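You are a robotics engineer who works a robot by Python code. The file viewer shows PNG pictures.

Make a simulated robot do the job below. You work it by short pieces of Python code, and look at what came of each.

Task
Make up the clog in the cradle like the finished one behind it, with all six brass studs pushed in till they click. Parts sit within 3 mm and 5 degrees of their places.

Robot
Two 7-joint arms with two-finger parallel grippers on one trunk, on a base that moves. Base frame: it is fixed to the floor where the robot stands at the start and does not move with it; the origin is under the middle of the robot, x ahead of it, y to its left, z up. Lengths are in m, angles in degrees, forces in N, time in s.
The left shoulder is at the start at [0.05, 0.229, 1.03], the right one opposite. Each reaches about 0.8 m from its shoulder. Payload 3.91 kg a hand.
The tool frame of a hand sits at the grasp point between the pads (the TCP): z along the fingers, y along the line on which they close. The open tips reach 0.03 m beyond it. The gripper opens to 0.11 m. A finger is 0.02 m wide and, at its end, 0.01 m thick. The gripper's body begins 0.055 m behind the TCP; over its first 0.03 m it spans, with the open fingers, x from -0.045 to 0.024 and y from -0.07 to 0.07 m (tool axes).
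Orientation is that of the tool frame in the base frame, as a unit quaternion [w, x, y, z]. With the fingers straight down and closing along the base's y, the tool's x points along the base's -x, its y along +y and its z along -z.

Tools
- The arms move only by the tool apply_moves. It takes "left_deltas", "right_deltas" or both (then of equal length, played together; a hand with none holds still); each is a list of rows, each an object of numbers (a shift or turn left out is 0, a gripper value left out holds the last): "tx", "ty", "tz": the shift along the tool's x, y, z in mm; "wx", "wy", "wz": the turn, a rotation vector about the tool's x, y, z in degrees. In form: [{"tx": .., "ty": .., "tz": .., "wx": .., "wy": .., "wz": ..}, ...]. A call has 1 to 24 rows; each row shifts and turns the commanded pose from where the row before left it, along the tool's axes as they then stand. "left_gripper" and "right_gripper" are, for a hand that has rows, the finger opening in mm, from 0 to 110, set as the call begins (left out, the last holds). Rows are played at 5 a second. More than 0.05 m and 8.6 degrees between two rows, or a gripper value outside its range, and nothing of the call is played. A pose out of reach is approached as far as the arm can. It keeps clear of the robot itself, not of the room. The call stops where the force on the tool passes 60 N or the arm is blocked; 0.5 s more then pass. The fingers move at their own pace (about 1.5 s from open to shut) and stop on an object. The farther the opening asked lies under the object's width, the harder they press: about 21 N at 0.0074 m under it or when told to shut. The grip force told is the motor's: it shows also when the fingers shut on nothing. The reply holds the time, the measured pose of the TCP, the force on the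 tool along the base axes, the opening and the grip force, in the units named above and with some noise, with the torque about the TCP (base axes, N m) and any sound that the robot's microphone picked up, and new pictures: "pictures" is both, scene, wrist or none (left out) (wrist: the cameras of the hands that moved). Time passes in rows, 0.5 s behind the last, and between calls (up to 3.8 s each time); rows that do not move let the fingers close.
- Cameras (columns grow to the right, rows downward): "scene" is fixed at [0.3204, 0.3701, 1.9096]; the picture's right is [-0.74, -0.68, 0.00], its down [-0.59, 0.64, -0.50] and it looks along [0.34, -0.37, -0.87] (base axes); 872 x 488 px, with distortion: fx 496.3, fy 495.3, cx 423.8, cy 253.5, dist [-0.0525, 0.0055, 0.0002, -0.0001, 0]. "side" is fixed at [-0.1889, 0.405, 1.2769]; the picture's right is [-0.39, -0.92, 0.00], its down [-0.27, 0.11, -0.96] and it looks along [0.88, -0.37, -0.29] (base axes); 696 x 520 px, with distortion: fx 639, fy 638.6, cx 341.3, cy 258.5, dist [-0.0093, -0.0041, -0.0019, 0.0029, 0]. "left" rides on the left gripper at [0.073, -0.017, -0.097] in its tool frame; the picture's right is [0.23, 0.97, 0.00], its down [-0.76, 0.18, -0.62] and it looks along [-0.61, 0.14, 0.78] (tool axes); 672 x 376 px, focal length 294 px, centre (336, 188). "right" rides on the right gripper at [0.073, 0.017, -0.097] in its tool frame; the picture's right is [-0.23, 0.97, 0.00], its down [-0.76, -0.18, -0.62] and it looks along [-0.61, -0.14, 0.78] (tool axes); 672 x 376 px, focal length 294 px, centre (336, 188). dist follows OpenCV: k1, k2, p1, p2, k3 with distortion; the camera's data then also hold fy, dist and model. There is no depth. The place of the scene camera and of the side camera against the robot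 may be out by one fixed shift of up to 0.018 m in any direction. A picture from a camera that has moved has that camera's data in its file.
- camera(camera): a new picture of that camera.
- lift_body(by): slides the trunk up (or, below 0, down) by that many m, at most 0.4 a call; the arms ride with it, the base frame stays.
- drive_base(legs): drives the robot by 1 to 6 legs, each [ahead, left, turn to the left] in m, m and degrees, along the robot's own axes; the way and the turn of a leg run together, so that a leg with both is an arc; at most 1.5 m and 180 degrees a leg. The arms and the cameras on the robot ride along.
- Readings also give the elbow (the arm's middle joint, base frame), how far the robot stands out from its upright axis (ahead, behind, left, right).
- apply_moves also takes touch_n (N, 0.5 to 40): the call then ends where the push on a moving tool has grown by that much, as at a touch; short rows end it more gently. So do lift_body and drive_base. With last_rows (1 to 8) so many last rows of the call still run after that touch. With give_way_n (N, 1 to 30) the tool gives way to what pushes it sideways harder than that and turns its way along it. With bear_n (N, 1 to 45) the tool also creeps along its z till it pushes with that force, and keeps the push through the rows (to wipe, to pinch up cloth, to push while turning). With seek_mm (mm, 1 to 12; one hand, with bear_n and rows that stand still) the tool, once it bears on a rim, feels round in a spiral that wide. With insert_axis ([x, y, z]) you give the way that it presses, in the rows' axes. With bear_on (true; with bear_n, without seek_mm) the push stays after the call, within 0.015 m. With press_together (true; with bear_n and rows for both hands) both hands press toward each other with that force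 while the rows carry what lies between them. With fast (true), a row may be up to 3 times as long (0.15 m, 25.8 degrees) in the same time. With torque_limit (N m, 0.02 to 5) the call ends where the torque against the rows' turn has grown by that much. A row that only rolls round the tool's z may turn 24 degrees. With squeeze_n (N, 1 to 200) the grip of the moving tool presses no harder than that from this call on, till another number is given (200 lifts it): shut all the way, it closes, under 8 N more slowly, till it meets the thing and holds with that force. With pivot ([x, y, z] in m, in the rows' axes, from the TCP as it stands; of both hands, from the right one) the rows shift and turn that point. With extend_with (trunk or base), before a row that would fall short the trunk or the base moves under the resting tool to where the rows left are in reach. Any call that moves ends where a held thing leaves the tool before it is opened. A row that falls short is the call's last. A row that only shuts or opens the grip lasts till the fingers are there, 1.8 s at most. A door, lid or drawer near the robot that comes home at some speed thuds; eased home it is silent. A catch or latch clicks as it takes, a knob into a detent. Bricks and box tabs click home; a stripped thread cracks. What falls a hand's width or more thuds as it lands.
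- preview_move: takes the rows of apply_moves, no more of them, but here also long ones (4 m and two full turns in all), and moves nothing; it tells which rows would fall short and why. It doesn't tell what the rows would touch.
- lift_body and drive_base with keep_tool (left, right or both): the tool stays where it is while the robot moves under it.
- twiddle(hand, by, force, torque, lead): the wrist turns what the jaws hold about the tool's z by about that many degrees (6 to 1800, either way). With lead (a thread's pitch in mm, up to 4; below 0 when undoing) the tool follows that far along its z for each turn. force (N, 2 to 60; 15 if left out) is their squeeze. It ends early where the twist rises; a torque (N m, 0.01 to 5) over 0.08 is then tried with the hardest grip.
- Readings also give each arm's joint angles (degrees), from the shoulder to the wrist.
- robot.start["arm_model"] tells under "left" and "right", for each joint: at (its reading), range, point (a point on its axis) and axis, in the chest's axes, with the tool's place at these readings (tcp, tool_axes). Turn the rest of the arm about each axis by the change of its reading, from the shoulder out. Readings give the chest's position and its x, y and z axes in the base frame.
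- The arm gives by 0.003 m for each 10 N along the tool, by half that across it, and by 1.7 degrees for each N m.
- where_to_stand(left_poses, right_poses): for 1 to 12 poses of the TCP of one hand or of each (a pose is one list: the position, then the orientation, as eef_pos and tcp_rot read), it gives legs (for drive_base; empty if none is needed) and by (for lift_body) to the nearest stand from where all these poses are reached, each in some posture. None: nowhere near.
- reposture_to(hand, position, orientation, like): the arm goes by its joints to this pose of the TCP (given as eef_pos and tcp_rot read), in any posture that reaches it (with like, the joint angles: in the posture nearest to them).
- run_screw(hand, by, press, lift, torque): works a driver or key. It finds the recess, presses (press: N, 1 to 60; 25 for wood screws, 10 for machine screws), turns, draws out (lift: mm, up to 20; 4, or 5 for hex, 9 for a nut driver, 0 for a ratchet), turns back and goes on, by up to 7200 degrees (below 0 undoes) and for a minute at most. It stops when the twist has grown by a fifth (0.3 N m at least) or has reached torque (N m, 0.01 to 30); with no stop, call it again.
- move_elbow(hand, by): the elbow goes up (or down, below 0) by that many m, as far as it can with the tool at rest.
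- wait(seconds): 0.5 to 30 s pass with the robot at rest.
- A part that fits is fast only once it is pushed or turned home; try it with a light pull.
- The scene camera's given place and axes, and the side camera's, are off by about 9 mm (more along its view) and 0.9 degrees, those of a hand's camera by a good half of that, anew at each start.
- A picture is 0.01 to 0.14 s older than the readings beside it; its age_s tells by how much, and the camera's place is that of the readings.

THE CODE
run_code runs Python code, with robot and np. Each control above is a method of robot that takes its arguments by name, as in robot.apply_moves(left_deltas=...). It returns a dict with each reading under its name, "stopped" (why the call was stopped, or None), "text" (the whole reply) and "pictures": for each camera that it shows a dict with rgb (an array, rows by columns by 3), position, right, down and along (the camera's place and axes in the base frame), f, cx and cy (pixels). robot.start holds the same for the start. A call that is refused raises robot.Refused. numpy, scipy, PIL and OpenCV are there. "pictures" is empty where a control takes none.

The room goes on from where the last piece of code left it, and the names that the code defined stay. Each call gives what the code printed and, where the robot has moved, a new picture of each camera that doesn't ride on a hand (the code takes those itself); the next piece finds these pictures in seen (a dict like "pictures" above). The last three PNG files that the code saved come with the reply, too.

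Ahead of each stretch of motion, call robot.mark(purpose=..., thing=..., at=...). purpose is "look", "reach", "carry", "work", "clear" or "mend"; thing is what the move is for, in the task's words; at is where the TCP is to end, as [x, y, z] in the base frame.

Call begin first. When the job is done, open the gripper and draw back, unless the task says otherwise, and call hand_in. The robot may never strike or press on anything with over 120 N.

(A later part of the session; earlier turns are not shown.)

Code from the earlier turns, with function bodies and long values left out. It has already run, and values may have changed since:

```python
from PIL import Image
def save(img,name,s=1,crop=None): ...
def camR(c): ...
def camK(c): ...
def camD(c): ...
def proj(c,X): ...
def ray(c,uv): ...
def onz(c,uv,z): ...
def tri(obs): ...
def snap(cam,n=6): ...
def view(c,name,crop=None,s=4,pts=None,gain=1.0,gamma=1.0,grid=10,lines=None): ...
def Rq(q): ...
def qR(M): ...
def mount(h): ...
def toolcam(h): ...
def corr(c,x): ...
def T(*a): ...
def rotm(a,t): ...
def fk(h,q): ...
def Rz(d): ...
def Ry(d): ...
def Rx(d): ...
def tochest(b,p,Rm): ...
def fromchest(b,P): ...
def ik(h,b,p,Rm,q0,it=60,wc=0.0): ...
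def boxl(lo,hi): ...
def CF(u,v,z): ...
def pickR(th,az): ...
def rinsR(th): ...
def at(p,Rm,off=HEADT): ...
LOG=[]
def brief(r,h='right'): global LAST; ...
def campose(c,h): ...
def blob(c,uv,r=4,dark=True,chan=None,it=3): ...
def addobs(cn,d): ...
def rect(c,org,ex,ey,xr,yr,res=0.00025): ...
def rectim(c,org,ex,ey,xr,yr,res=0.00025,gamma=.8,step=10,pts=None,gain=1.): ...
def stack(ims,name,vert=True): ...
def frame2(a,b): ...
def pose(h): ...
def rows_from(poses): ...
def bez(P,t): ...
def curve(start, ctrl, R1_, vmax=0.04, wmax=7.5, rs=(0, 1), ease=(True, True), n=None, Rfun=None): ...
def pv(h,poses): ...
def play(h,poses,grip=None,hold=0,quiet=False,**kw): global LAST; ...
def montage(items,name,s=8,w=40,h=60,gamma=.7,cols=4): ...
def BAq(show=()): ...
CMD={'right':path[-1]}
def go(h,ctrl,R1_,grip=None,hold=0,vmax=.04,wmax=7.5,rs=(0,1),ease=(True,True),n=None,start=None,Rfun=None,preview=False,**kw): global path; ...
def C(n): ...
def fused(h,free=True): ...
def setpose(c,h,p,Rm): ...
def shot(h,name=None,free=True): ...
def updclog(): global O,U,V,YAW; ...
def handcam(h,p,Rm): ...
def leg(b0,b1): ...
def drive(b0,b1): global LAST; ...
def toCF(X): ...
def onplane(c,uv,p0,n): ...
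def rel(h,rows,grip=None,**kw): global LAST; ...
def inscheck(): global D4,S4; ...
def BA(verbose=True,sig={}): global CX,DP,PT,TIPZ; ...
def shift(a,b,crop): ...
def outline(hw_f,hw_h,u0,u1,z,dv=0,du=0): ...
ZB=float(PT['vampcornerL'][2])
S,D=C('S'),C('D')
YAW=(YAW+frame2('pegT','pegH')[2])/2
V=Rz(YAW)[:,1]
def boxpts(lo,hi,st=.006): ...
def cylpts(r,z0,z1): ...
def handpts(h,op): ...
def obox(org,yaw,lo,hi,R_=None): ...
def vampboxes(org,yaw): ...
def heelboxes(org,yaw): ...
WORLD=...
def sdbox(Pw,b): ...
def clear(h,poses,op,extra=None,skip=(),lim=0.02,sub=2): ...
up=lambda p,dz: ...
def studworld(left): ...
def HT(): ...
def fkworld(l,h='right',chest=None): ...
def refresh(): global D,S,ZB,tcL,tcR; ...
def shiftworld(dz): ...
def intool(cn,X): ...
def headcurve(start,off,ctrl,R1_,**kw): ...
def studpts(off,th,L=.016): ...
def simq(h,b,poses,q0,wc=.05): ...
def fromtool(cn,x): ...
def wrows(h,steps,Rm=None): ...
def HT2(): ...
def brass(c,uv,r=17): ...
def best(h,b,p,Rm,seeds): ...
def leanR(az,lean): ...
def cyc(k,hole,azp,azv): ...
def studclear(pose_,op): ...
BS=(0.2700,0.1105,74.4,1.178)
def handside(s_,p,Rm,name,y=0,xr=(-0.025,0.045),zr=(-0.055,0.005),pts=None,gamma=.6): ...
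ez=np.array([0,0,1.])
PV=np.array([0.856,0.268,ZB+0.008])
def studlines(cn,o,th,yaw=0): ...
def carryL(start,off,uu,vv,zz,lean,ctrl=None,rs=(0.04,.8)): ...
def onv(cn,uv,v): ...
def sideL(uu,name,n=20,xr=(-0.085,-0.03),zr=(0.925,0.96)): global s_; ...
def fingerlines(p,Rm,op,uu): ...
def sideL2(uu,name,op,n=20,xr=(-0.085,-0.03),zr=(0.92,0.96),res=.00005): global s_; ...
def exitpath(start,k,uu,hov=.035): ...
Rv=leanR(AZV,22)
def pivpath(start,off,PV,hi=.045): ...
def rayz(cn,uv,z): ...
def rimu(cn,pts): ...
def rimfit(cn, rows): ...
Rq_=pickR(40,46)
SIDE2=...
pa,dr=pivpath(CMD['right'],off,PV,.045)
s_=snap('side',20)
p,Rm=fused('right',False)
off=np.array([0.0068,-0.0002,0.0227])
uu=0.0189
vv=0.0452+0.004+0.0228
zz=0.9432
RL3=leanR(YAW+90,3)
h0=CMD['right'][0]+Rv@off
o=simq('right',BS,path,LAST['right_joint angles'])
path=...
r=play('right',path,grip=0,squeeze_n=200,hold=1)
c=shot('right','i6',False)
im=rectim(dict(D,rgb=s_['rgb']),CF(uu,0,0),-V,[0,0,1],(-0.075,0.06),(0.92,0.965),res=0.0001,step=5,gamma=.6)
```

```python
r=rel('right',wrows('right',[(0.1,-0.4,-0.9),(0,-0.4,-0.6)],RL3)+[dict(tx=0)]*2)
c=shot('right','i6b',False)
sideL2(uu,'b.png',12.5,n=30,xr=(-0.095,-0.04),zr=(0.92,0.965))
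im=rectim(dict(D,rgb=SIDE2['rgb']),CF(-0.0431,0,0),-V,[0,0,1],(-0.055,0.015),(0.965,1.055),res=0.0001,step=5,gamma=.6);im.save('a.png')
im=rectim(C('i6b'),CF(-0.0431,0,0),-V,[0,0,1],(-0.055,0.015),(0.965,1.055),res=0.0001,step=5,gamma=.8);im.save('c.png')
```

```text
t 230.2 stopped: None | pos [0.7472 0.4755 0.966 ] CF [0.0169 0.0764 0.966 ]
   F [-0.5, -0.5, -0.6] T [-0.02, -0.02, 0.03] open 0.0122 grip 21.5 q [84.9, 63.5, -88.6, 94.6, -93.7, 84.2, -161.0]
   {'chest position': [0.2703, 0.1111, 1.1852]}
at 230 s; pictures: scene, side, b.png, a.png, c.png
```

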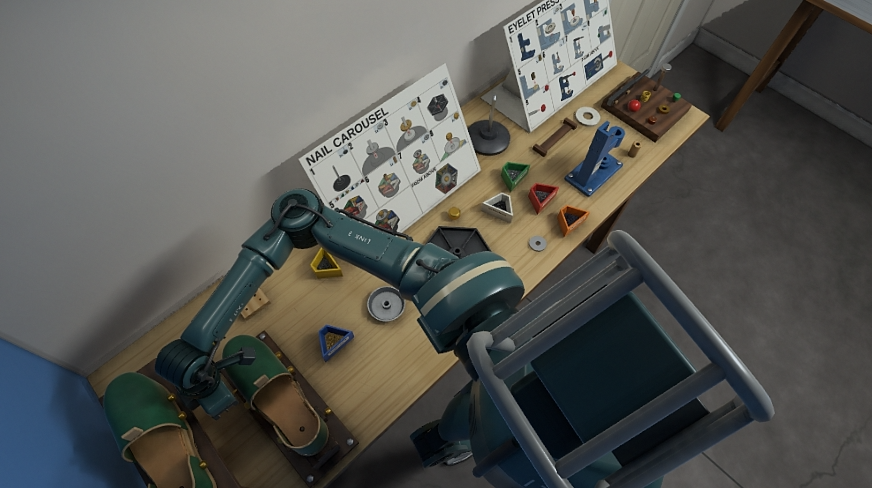

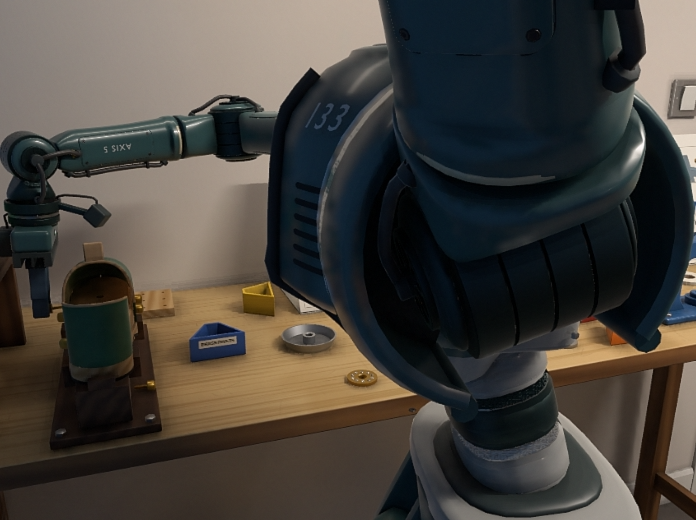

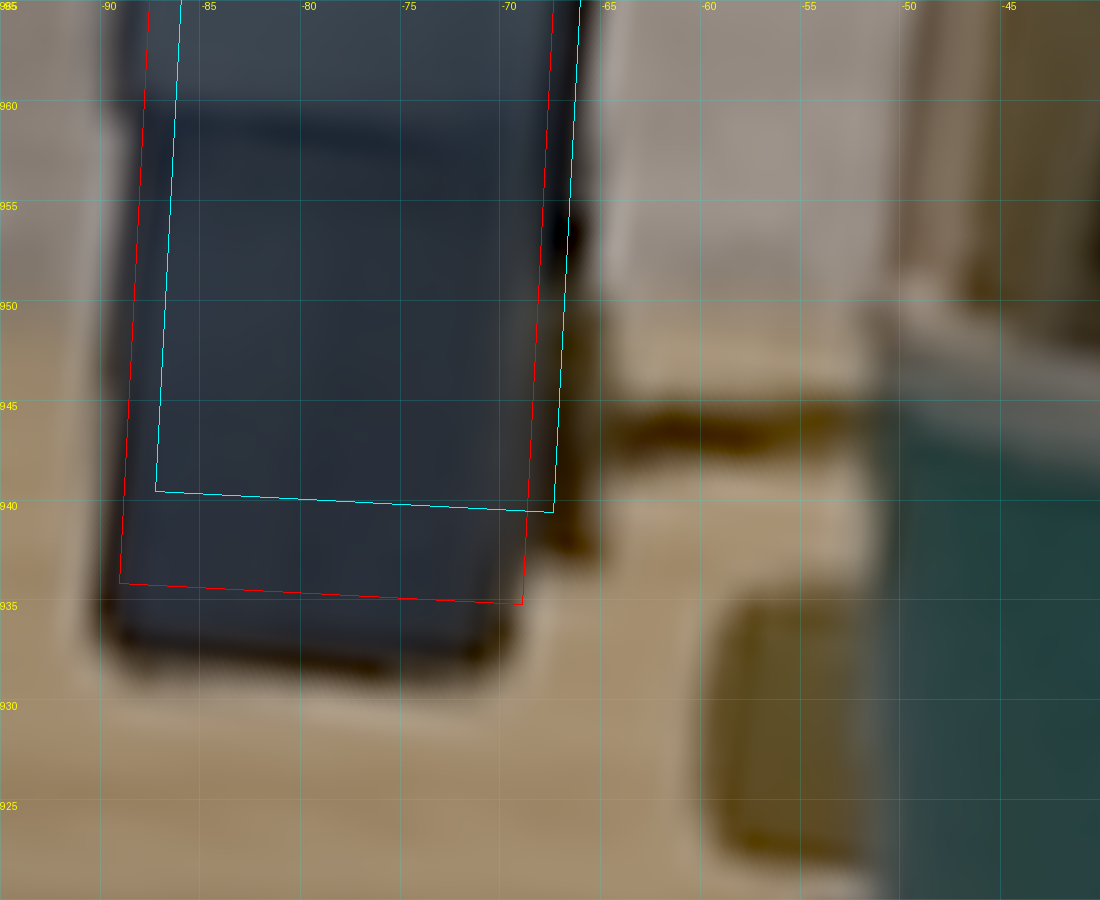

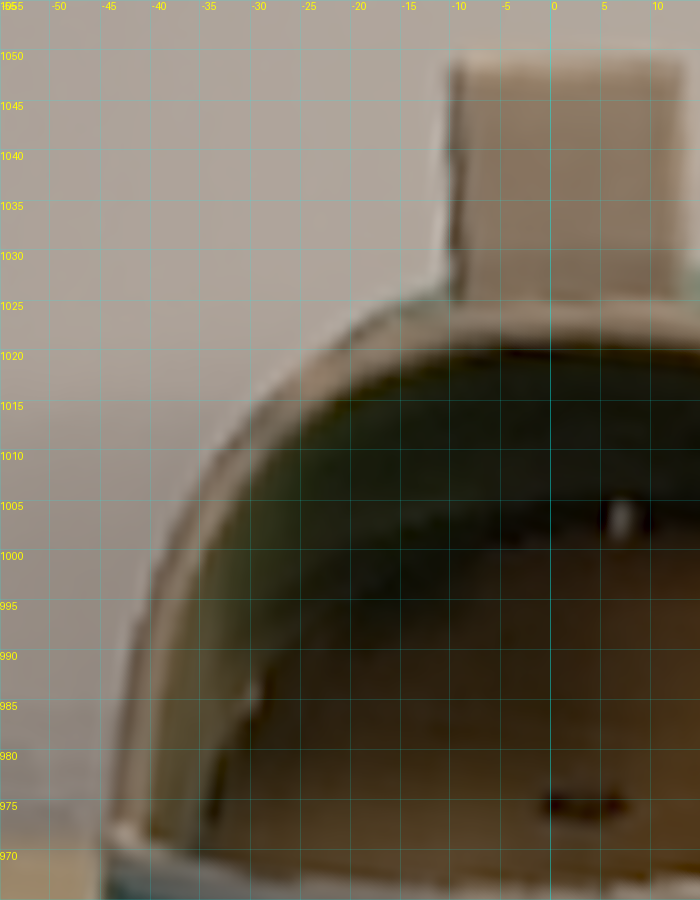

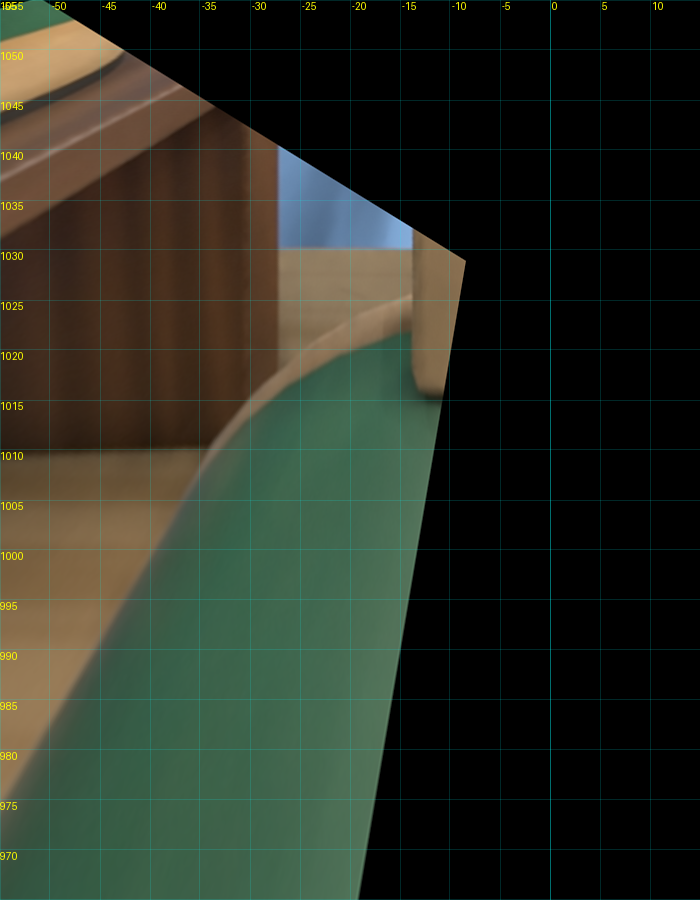

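```python
import inspect
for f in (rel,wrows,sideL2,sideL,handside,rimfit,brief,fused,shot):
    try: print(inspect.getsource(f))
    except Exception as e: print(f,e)
print(uu, RL3)
```

```text
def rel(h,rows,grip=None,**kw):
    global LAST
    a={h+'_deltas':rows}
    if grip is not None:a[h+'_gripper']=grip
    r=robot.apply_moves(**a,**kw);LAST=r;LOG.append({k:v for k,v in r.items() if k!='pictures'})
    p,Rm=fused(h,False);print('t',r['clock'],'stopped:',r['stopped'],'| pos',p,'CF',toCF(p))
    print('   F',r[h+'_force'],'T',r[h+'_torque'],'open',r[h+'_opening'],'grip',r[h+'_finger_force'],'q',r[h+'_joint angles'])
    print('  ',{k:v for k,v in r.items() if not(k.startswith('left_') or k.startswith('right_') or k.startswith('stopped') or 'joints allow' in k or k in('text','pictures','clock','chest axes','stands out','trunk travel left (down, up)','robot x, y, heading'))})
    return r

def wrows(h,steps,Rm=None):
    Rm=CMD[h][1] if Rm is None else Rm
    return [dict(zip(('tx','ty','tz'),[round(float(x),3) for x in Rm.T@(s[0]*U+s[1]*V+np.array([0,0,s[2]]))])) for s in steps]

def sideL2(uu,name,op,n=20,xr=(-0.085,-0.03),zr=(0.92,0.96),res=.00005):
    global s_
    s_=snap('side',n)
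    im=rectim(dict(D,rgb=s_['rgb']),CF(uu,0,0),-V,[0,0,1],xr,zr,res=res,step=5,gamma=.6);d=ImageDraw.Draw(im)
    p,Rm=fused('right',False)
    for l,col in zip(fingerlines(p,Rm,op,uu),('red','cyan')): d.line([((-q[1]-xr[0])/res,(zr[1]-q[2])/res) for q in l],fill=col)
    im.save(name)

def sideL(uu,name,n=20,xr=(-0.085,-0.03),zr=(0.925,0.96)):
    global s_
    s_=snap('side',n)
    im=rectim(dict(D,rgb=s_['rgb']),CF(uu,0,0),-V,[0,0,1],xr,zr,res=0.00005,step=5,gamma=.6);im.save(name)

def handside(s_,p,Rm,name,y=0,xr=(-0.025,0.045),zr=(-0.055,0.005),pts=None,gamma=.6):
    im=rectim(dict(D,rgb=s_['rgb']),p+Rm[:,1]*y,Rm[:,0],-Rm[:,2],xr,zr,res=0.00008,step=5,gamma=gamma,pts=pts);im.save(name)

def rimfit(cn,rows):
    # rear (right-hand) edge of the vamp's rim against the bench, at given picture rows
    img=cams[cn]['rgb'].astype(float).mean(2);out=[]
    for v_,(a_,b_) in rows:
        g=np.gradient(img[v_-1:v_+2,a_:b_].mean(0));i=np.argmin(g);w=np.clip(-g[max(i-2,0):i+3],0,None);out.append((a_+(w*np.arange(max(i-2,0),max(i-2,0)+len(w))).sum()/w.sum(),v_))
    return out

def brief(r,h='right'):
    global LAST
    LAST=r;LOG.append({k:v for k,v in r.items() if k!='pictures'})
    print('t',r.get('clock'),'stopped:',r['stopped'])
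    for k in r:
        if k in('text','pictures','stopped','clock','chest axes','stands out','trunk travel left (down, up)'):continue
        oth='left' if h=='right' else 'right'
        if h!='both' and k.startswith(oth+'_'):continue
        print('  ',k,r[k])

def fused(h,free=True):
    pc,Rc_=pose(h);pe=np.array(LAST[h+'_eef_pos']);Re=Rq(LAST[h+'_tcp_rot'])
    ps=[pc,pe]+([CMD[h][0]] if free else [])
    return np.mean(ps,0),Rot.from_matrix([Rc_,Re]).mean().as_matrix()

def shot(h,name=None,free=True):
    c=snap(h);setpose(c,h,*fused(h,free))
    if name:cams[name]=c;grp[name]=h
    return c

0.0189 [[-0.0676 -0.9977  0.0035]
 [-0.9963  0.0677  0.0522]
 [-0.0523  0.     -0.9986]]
at 230 s; pictures: none, as the robot has not moved
```

```python
sideL2(uu,'a.png',12.5,n=20,xr=(-0.095,-0.03),zr=(0.92,0.965))
c=shot('right','i6c',free=False)
Image.fromarray(c['rgb']).resize((1344,752),Image.LANCZOS).save('b.png')
p,Rm=fused('right',False);print(toCF(p),p)
```

```text
Traceback (most recent call last):
  File "code163", line 3, in <module>
    Image.fromarray(c['rgb']).resize((1344,752),Image.LANCZOS).save('b.png')
    ~~~~~~~~~~~~~~~^^^^^^^^^^
TypeError: Cannot handle this data type: (1, 1, 3), <f8
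at 230 s; pictures: a.png
```

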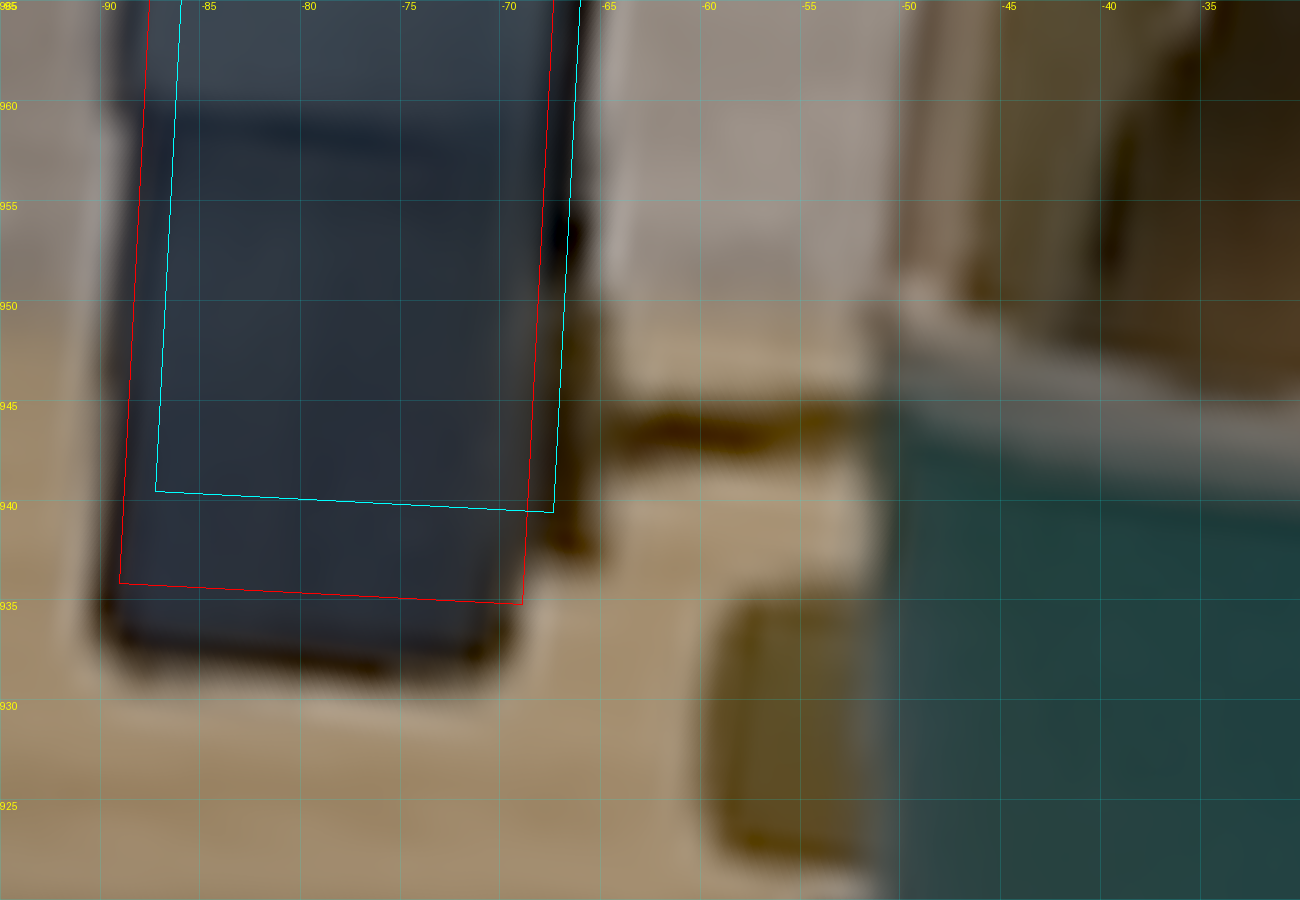

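```python
p,Rm=fused('right',False);print(toCF(p),p)
robot.mark(purpose='work',thing='brass stud into the front left hole of the vamp',at=[float(x) for x in (p-V*0.0165)])
r=rel('right',wrows('right',[(0.5,-0.6,0.4),(0.4,-0.6,0.3)]+[(0,-0.6,0)]*6+[(0,-1.2,0)]*3+[(0,-1.6,0)]*5,RL3),touch_n=2.5)
sideL2(uu,'a.png',12.5,n=20,xr=(-0.095,-0.03),zr=(0.92,0.965))
```

```text
[0.0169 0.0764 0.966 ] [0.7472 0.4755 0.966 ]
t 233.4 stopped: stopped in row 13 (right hand): the force on the tool changed by as much as was asked; the commanded pose now lies on the row's line, as far along as the tool got | pos [0.7483 0.4665 0.9654] CF [0.0186 0.0674 0.9654]
   F [-1.0, -0.2, -0.7] T [-0.02, 0.04, -0.02] open 0.0122 grip 21.2 q [84.7, 65.2, -88.5, 96.5, -93.7, 84.2, -160.8]
   {'chest position': [0.2701, 0.111, 1.1852]}
at 233 s; pictures: scene, side, a.png
```

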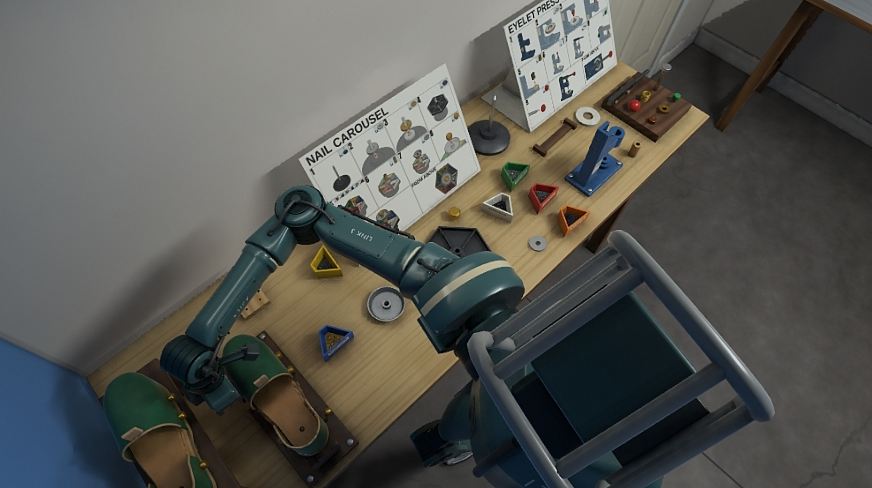

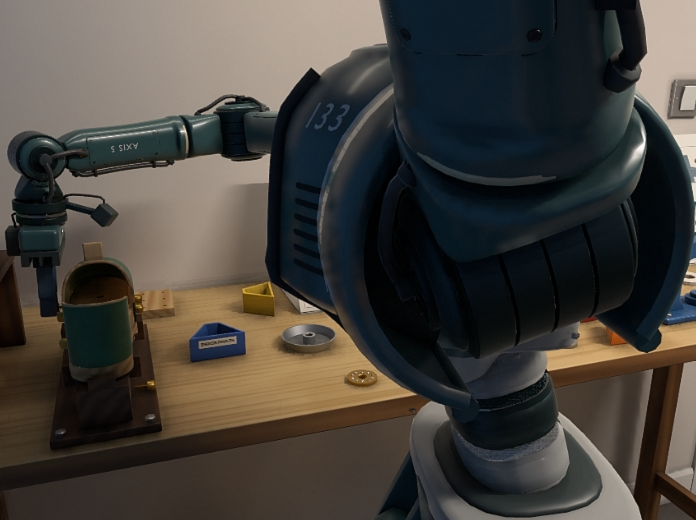

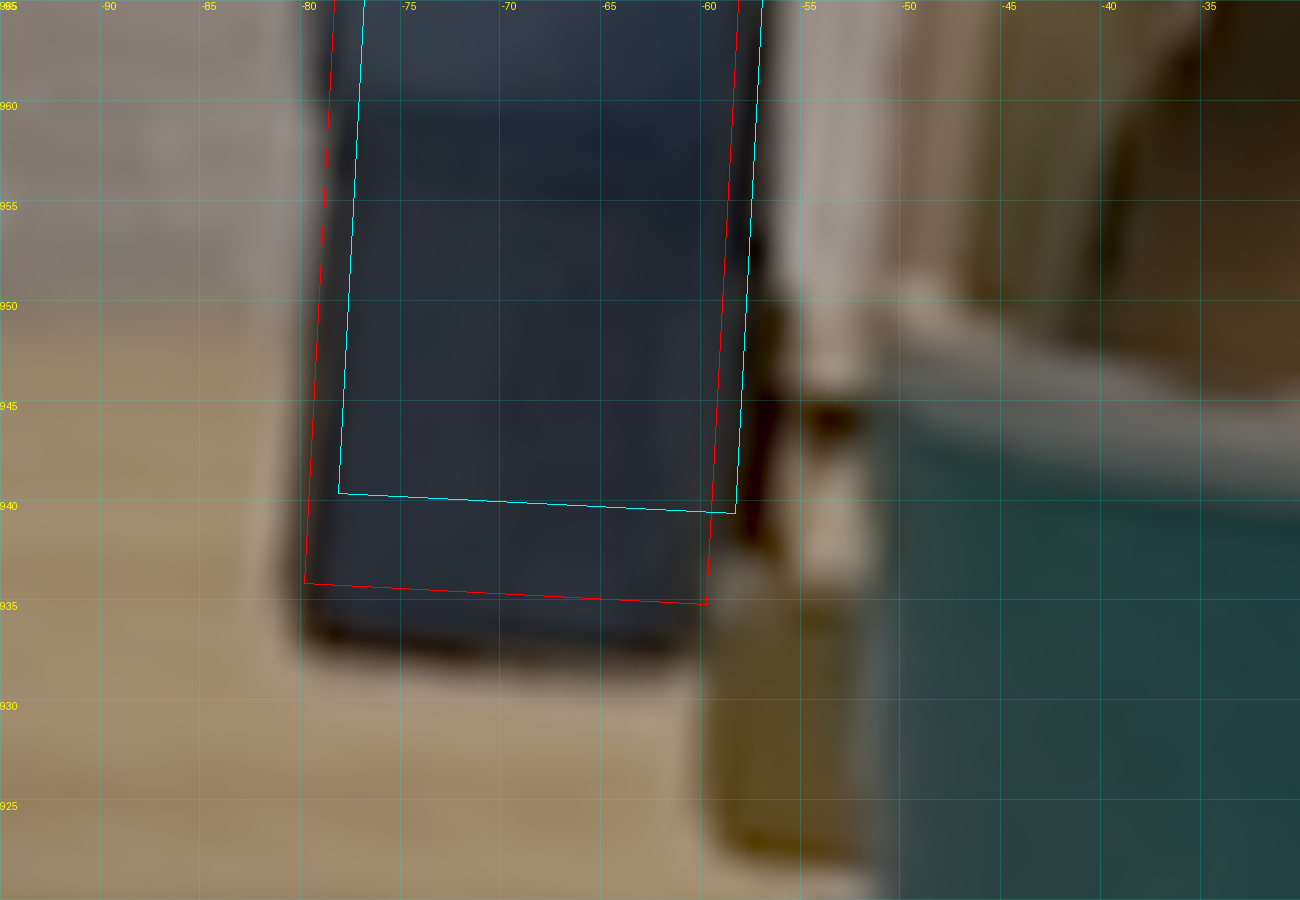

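```python
for L in LOG[-22:]:
    try: print(L['clock'],np.round(toCF(np.array(L['right_eef_pos'])),4),L['right_force'],L['right_torque'],L['right_opening'],L.get('heard'),str(L['stopped'])[:40])
    except Exception as e: print(e)
print(LAST['text'])
```

```text
184.9 [-0.116   0.0462  0.9674] [-1.3, 4.6, 1.0] [-0.06, 0.08, -0.03] 0.0123 snap stopped in row 10 (right hand): the forc
185.9 [-0.116   0.0464  0.9672] [0.1, 0.8, 0.0] [-0.02, -0.04, 0.02] 0.0247 None None
189.7 [ 0.221  -0.0694  0.9328] [-0.4, -0.7, -0.8] [0.01, 0.0, -0.03] 0.0247 None None
191.3 [ 0.2196 -0.0662  0.9007] [0.3, 0.0, 0.3] [-0.02, -0.01, 0.0] 0.0247 None None
192.6 [ 0.2201 -0.0654  0.8991] [-0.4, 0.6, -0.3] [0.01, 0.02, 0.0] 0.0127 None None
196.8 [ 0.1411 -0.1227  0.8841] [-0.3, 0.9, 1.6] [-0.01, 0.0, 0.06] 0.0129 None None
198.7 [ 0.1397 -0.1233  0.882 ] [0.1, -0.6, 0.6] [0.01, 0.01, 0.01] 0.0128 None stopped in row 7 (right hand): the force
202.5 [-0.0223  0.0809  0.9661] [0.9, -0.5, 0.0] [-0.04, 0.02, 0.0] 0.0122 None None
203.3 [-0.0198  0.0777  0.9665] [0.0, -0.4, -0.1] [-0.01, 0.03, 0.0] 0.0122 None None
204.2 [-0.0212  0.0784  0.9641] [-0.8, 0.1, -0.1] [0.0, -0.03, 0.01] 0.0122 None None
207.3 [-0.0229  0.0716  0.964 ] [0.4, -0.4, 0.5] [0.02, 0.0, 0.02] 0.0122 None stopped in row 13 (right hand): the forc
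210.2 [-0.0219  0.061   0.9656] [0.2, 1.4, 0.2] [0.02, -0.02, 0.0] 0.0122 None None
213.0 [-0.0216  0.0591  0.9657] [0.2, 3.3, -0.2] [0.06, 0.02, 0.0] 0.0122 snap stopped in row 11 (right hand): the forc
213.5 [-0.0213  0.0591  0.9619] [-0.1, -0.5, 0.6] [0.02, 0.01, -0.01] 0.0245 None None
217.1 [ 0.186  -0.0681  0.9329] [-0.1, 0.1, 0.2] [0.01, -0.01, -0.01] 0.0245 None None
218.6 [ 0.1816 -0.0664  0.9009] [0.1, -0.1, 0.7] [0.03, 0.0, 0.0] 0.0245 None None
220.0 [ 0.1833 -0.0664  0.9006] [-0.8, -0.1, -0.3] [0.0, 0.03, -0.03] 0.0129 None None
223.9 [ 0.1402 -0.1226  0.8848] [-0.5, -0.2, 0.4] [0.02, -0.02, -0.02] 0.013 None None
225.7 [ 0.14   -0.1237  0.8812] [0.2, -0.3, 0.0] [-0.02, -0.01, -0.04] 0.0129 None stopped in row 6 (right hand): the force
229.3 [0.0177 0.0772 0.9699] [0.2, 0.5, -0.3] [0.0, 0.0, 0.01] 0.0122 None None
230.2 [0.0166 0.076  0.9659] [-0.5, -0.5, -0.6] [-0.02, -0.02, 0.03] 0.0122 None None
233.4 [0.0179 0.0669 0.9653] [-1.0, -0.2, -0.7] [-0.02, 0.04, -0.02] 0.0122 None stopped in row 13 (right hand): the forc
clock: 233.4
left_eef_pos: [0.0816, 0.596, 1.3632]
left_tcp_rot: [0.001, -0.602, 0.798, 0.001]
left_force: [-0.4, -0.2, -0.4]
left_torque: [0.0, 0.0, 0.01]
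left_opening: 0.1101
left_finger_force: 0.2
left_joint angles: [-19.7, 145.5, 41.6, 69.1, 137.8, -111.8, 19.5]
left_elbow: [-0.0664, 0.3647, 1.4288]
right_eef_pos: [0.7476, 0.466, 0.9653]
right_tcp_rot: [0.02, -0.683, 0.73, 0.017]
right_force: [-1.0, -0.2, -0.7]
right_torque: [-0.02, 0.04, -0.02]
right_opening: 0.0122
right_finger_force: 21.2
right_joint angles: [84.7, 65.2, -88.5, 96.5, -93.7, 84.2, -160.8]
right_elbow: [0.8086, 0.1611, 1.1721]
right joints allow a turn about the tool's z of: [330.0, -10.0]
trunk travel left (down, up): [-0.405, 0.098]
robot x, y, heading: [0.2728, 0.1121, 74.4]
stands out: [0.518, 0.295, 0.465, 0.563]
chest position: [0.2701, 0.111, 1.1852]
chest axes: [[0.2758, 0.9612, 0.0002], [-0.9612, 0.2758, -0.0002], [-0.0002, -0.0001, 1.0]]
stopped in row 13 (right hand): the force on the tool changed by as much as was asked; the commanded pose now lies on the row's line, as far along as the tool got
at 233 s; pictures: none, as the robot has not moved
```

```python
r=rel('right',wrows('right',[(-0.2,-0.8,-0.1),(-0.1,-0.8,0)]+[(0,-1.0,0)]*7,RL3),touch_n=3.5)
sideL2(uu,'a.png',12.5,n=20,xr=(-0.095,-0.03),zr=(0.92,0.965))
```

```text
t 235.4 stopped: None | pos [0.7485 0.4593 0.9662] CF [0.0192 0.0603 0.9662]
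   F [-1.0, 0.3, 0.1] T [-0.01, 0.02, 0.04] open 0.0122 grip 20.9 q [84.5, 66.6, -88.4, 98.4, -93.8, 84.2, -160.3]
   {'chest position': [0.2703, 0.111, 1.1852]}
at 235 s; pictures: scene, side, a.png
```

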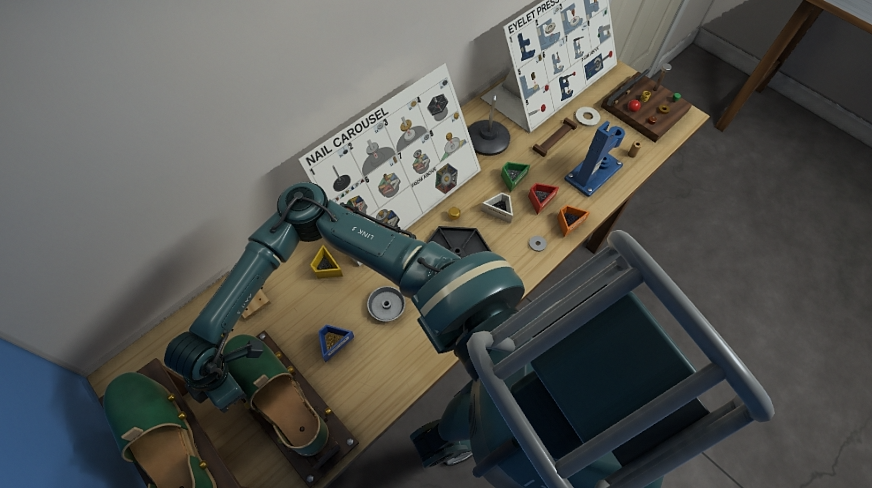

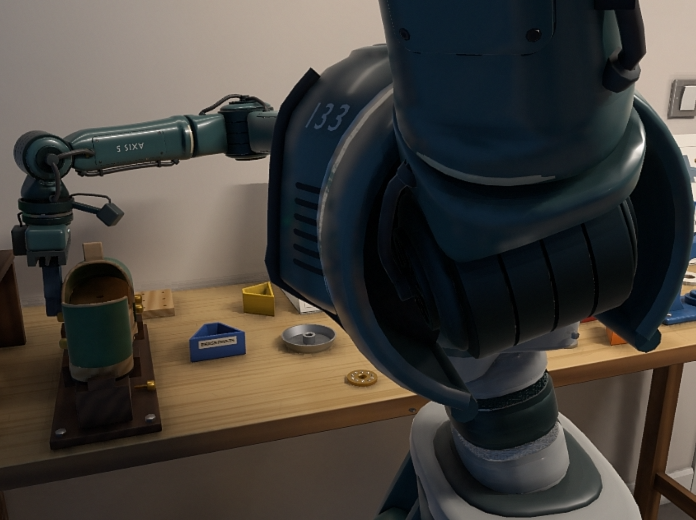

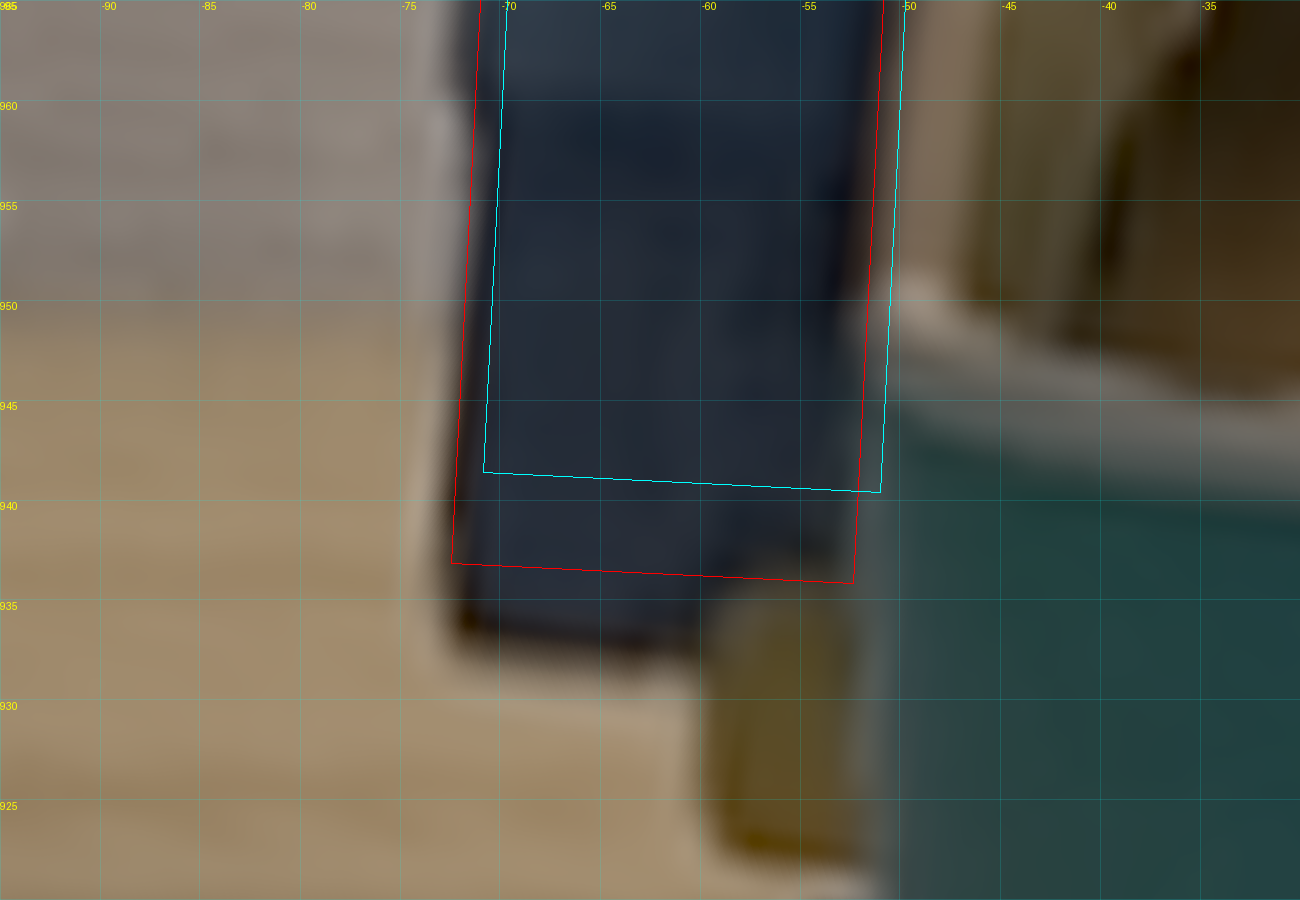

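```python
r=rel('right',wrows('right',[(0,-0.7,0)]*14,RL3),touch_n=8)
sideL2(uu,'a.png',12.5,n=10,xr=(-0.095,-0.03),zr=(0.92,0.965))
```

```text
t 238.0 stopped: stopped in row 11 (right hand): the force on the tool changed by as much as was asked; the commanded pose now lies on the row's line, as far along as the tool got | pos [0.7484 0.456  0.9661] CF [0.0194 0.057  0.9661]
   F [-0.1, 5.0, 0.1] T [0.05, 0.02, 0.01] open 0.0122 grip 21.3 q [84.3, 67.3, -88.2, 99.4, -94.0, 83.8, -160.0]
   {'chest position': [0.2703, 0.1114, 1.1852], 'heard': 'snap'}
at 238 s; pictures: scene, side, a.png
```

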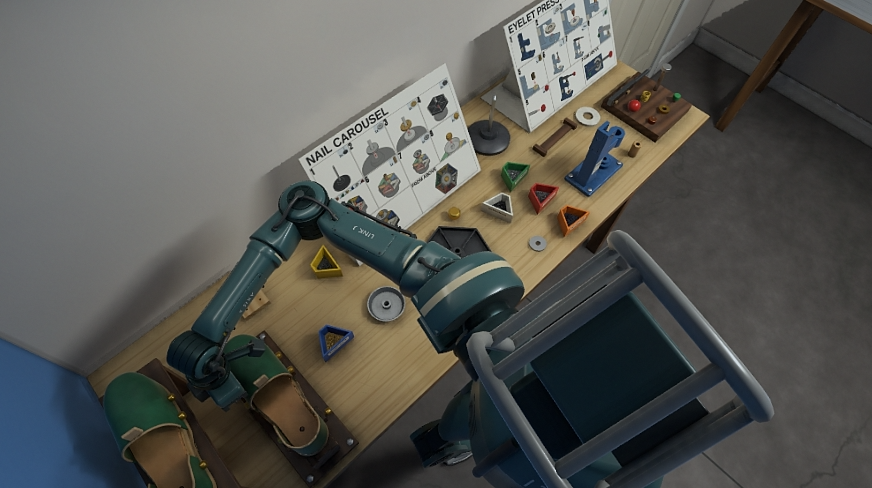

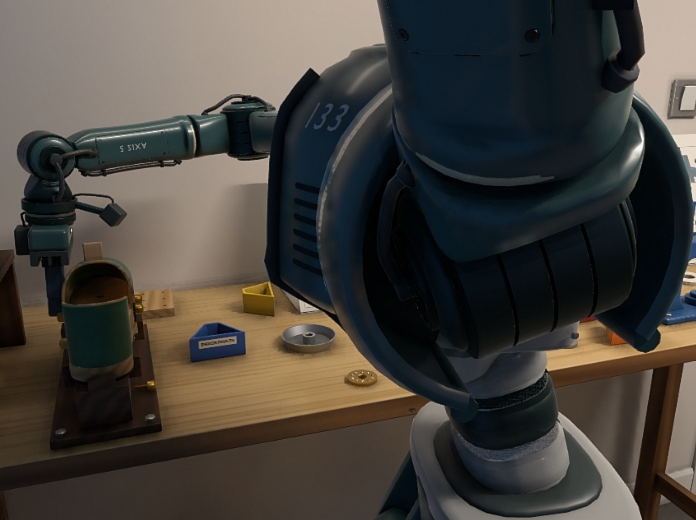

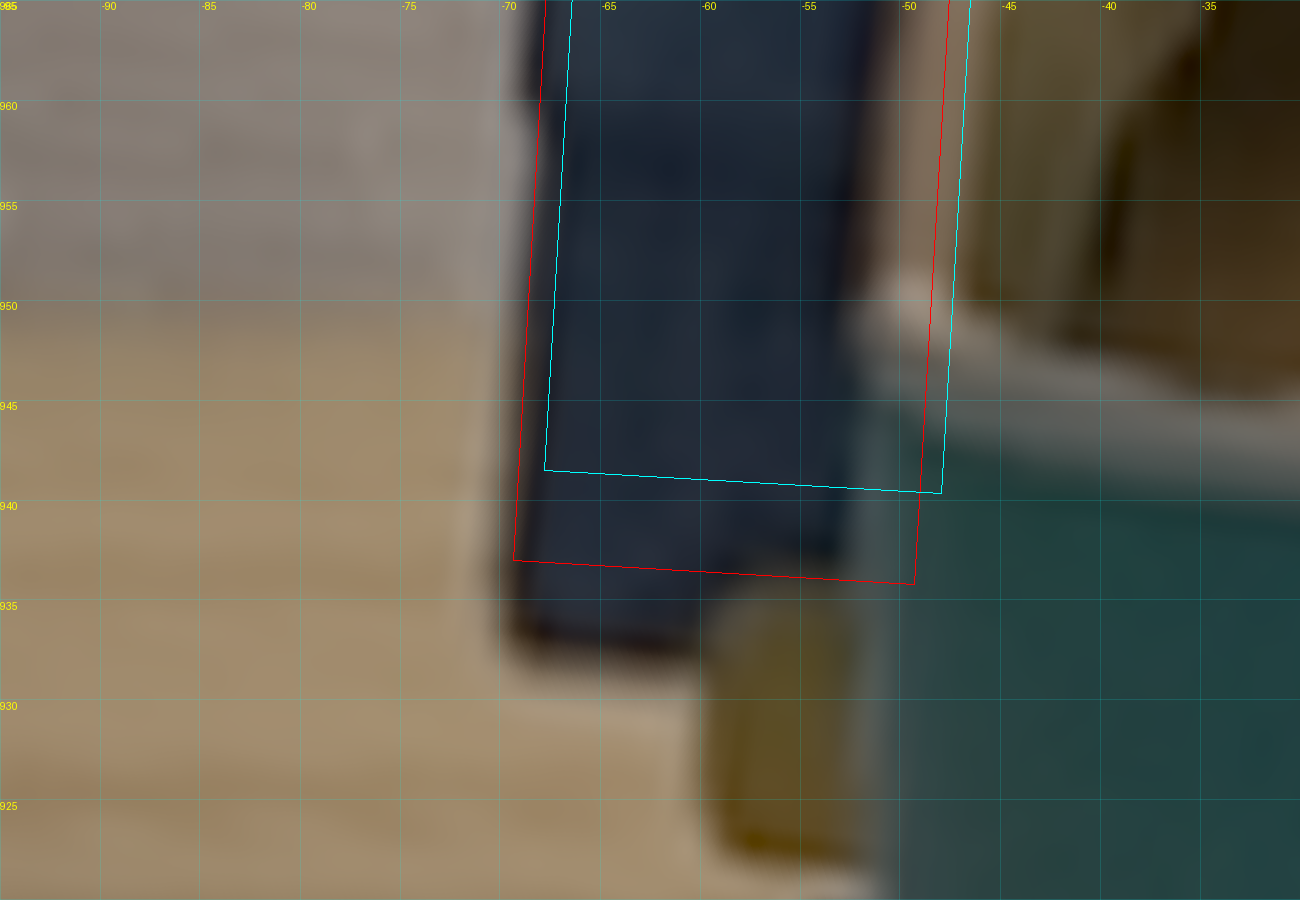

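```python
p,Rm=fused('right',False)
robot.mark(purpose='clear',thing='front left brass stud',at=[float(x) for x in (p+V*0.011+ez*0.06)])
r=rel('right',[{}],grip=24)
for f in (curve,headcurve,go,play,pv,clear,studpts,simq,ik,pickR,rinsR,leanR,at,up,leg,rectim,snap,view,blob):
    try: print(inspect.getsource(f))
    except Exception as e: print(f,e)
print(type(WORLD), [ (k if not isinstance(k,(list,tuple,np.ndarray)) else '') for k in WORLD] if isinstance(WORLD,dict) else len(WORLD))
```

```text
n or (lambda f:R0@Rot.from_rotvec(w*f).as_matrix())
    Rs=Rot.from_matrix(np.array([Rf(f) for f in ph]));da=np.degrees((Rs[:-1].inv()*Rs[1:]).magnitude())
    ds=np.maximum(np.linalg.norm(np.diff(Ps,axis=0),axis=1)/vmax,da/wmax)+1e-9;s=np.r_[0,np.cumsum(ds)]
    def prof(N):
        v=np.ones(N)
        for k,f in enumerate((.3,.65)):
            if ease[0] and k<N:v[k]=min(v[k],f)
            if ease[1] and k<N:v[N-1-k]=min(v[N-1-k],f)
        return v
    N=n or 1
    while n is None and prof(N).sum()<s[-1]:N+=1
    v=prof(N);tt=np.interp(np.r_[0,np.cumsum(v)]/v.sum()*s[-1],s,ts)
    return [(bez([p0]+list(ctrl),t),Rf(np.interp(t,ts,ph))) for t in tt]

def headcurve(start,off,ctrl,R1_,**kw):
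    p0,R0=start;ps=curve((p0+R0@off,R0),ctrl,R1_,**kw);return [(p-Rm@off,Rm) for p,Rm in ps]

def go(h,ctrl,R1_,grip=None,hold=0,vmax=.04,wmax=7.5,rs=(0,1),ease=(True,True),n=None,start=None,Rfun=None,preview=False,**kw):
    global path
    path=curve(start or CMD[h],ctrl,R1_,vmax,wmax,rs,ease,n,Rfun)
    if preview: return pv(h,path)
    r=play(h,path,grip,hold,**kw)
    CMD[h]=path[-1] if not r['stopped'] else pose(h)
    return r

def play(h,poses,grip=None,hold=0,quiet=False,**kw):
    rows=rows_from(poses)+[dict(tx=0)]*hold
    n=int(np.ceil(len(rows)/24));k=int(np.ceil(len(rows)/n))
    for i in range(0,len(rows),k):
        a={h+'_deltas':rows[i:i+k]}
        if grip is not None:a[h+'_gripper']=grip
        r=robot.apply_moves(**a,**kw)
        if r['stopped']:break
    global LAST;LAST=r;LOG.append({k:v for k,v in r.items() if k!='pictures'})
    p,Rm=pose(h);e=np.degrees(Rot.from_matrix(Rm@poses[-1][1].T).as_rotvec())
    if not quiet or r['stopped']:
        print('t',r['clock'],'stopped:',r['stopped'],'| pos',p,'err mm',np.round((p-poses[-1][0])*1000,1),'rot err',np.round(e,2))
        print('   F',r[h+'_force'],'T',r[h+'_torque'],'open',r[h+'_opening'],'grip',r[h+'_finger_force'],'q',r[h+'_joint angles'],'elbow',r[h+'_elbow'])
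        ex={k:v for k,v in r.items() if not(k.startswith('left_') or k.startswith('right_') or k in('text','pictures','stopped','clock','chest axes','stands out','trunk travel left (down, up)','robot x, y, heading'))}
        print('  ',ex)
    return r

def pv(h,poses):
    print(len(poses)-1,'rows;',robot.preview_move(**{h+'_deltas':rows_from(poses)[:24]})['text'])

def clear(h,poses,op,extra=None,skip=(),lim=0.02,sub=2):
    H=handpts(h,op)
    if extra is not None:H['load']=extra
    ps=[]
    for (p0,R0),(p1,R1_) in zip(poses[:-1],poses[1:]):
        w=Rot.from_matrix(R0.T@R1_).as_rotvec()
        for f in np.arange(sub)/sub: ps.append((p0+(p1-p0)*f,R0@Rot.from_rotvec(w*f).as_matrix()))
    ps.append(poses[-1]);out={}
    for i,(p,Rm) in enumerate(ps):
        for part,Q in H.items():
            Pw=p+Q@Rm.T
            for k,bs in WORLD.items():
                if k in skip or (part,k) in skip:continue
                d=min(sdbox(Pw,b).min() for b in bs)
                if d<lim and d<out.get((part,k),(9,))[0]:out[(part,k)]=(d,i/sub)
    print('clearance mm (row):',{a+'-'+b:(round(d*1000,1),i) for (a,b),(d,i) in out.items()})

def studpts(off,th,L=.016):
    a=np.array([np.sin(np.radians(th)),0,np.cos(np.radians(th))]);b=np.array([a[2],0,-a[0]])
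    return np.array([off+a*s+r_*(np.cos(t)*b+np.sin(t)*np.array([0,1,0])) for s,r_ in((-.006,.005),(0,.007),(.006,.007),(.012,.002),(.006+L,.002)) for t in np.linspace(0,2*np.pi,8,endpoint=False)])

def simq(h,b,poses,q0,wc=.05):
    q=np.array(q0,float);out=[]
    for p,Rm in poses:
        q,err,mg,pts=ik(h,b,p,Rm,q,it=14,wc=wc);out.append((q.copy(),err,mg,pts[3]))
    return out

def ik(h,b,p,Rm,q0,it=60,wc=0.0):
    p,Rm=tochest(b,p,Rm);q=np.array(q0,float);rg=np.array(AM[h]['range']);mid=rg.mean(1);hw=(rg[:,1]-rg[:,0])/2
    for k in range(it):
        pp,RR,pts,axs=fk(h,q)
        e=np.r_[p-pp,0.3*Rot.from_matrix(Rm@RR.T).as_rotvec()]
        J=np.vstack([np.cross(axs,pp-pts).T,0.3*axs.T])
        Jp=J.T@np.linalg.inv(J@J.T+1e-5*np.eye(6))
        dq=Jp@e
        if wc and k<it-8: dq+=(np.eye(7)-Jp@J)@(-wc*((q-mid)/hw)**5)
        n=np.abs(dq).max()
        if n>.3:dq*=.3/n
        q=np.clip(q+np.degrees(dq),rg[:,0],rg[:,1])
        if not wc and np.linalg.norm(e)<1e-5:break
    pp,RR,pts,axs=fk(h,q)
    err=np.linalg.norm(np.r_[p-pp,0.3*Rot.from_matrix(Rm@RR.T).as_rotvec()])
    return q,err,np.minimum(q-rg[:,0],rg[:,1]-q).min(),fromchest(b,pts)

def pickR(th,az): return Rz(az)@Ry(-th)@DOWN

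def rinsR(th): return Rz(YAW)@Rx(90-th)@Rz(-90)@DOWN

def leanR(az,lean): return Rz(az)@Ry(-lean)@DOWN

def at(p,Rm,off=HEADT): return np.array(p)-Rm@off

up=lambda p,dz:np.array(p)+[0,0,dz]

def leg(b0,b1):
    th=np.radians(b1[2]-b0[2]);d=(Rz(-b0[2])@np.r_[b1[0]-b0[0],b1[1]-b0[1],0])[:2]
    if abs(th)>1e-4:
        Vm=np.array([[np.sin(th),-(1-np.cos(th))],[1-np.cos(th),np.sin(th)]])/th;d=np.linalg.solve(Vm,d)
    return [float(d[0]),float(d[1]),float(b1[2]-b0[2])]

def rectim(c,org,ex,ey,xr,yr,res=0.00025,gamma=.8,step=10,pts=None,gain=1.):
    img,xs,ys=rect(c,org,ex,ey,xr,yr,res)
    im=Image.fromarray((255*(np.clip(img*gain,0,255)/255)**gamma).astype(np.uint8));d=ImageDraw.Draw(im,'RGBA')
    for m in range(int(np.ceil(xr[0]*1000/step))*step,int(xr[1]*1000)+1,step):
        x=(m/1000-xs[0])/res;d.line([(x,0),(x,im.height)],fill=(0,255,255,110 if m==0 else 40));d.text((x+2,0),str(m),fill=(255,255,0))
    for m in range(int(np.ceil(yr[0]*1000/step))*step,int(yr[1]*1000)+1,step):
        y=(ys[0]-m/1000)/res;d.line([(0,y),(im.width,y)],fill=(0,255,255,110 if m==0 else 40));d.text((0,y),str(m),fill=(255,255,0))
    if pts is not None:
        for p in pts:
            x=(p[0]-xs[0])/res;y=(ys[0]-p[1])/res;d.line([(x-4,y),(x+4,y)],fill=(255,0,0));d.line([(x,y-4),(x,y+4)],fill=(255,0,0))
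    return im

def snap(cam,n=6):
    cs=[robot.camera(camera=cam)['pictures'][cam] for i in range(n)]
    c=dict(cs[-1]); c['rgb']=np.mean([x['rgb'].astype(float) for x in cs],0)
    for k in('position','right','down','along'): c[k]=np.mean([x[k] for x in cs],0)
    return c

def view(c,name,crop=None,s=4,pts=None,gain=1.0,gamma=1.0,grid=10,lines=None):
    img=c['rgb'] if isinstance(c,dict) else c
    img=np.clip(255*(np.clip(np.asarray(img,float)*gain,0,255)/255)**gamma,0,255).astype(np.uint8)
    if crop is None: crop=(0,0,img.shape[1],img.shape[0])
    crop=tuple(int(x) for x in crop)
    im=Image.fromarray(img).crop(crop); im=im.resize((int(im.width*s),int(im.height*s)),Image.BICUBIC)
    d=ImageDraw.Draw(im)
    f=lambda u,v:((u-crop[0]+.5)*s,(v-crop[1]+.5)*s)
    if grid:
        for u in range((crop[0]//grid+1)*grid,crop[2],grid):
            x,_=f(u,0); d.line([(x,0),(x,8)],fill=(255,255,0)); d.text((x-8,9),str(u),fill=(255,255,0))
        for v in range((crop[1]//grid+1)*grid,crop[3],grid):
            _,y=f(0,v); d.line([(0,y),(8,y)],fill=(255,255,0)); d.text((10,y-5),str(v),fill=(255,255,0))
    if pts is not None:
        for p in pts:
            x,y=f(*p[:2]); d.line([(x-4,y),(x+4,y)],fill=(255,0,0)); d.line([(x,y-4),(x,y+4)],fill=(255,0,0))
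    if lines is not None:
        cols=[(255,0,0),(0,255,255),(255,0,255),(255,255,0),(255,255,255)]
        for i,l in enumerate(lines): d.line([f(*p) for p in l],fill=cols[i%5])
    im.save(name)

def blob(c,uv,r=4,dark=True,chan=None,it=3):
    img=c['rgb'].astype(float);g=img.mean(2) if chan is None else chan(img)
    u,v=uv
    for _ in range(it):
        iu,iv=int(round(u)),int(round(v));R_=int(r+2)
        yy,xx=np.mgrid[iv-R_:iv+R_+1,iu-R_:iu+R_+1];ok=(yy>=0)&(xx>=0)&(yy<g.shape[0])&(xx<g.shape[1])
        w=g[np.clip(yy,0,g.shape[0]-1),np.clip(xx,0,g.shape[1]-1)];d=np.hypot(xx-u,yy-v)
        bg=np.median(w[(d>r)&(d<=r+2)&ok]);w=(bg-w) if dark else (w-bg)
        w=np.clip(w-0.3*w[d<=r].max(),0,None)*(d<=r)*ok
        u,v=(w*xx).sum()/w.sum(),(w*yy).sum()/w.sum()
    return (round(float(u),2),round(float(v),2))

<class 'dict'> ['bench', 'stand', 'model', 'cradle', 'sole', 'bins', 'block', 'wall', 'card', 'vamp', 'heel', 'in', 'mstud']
at 239 s; pictures: scene, side
```

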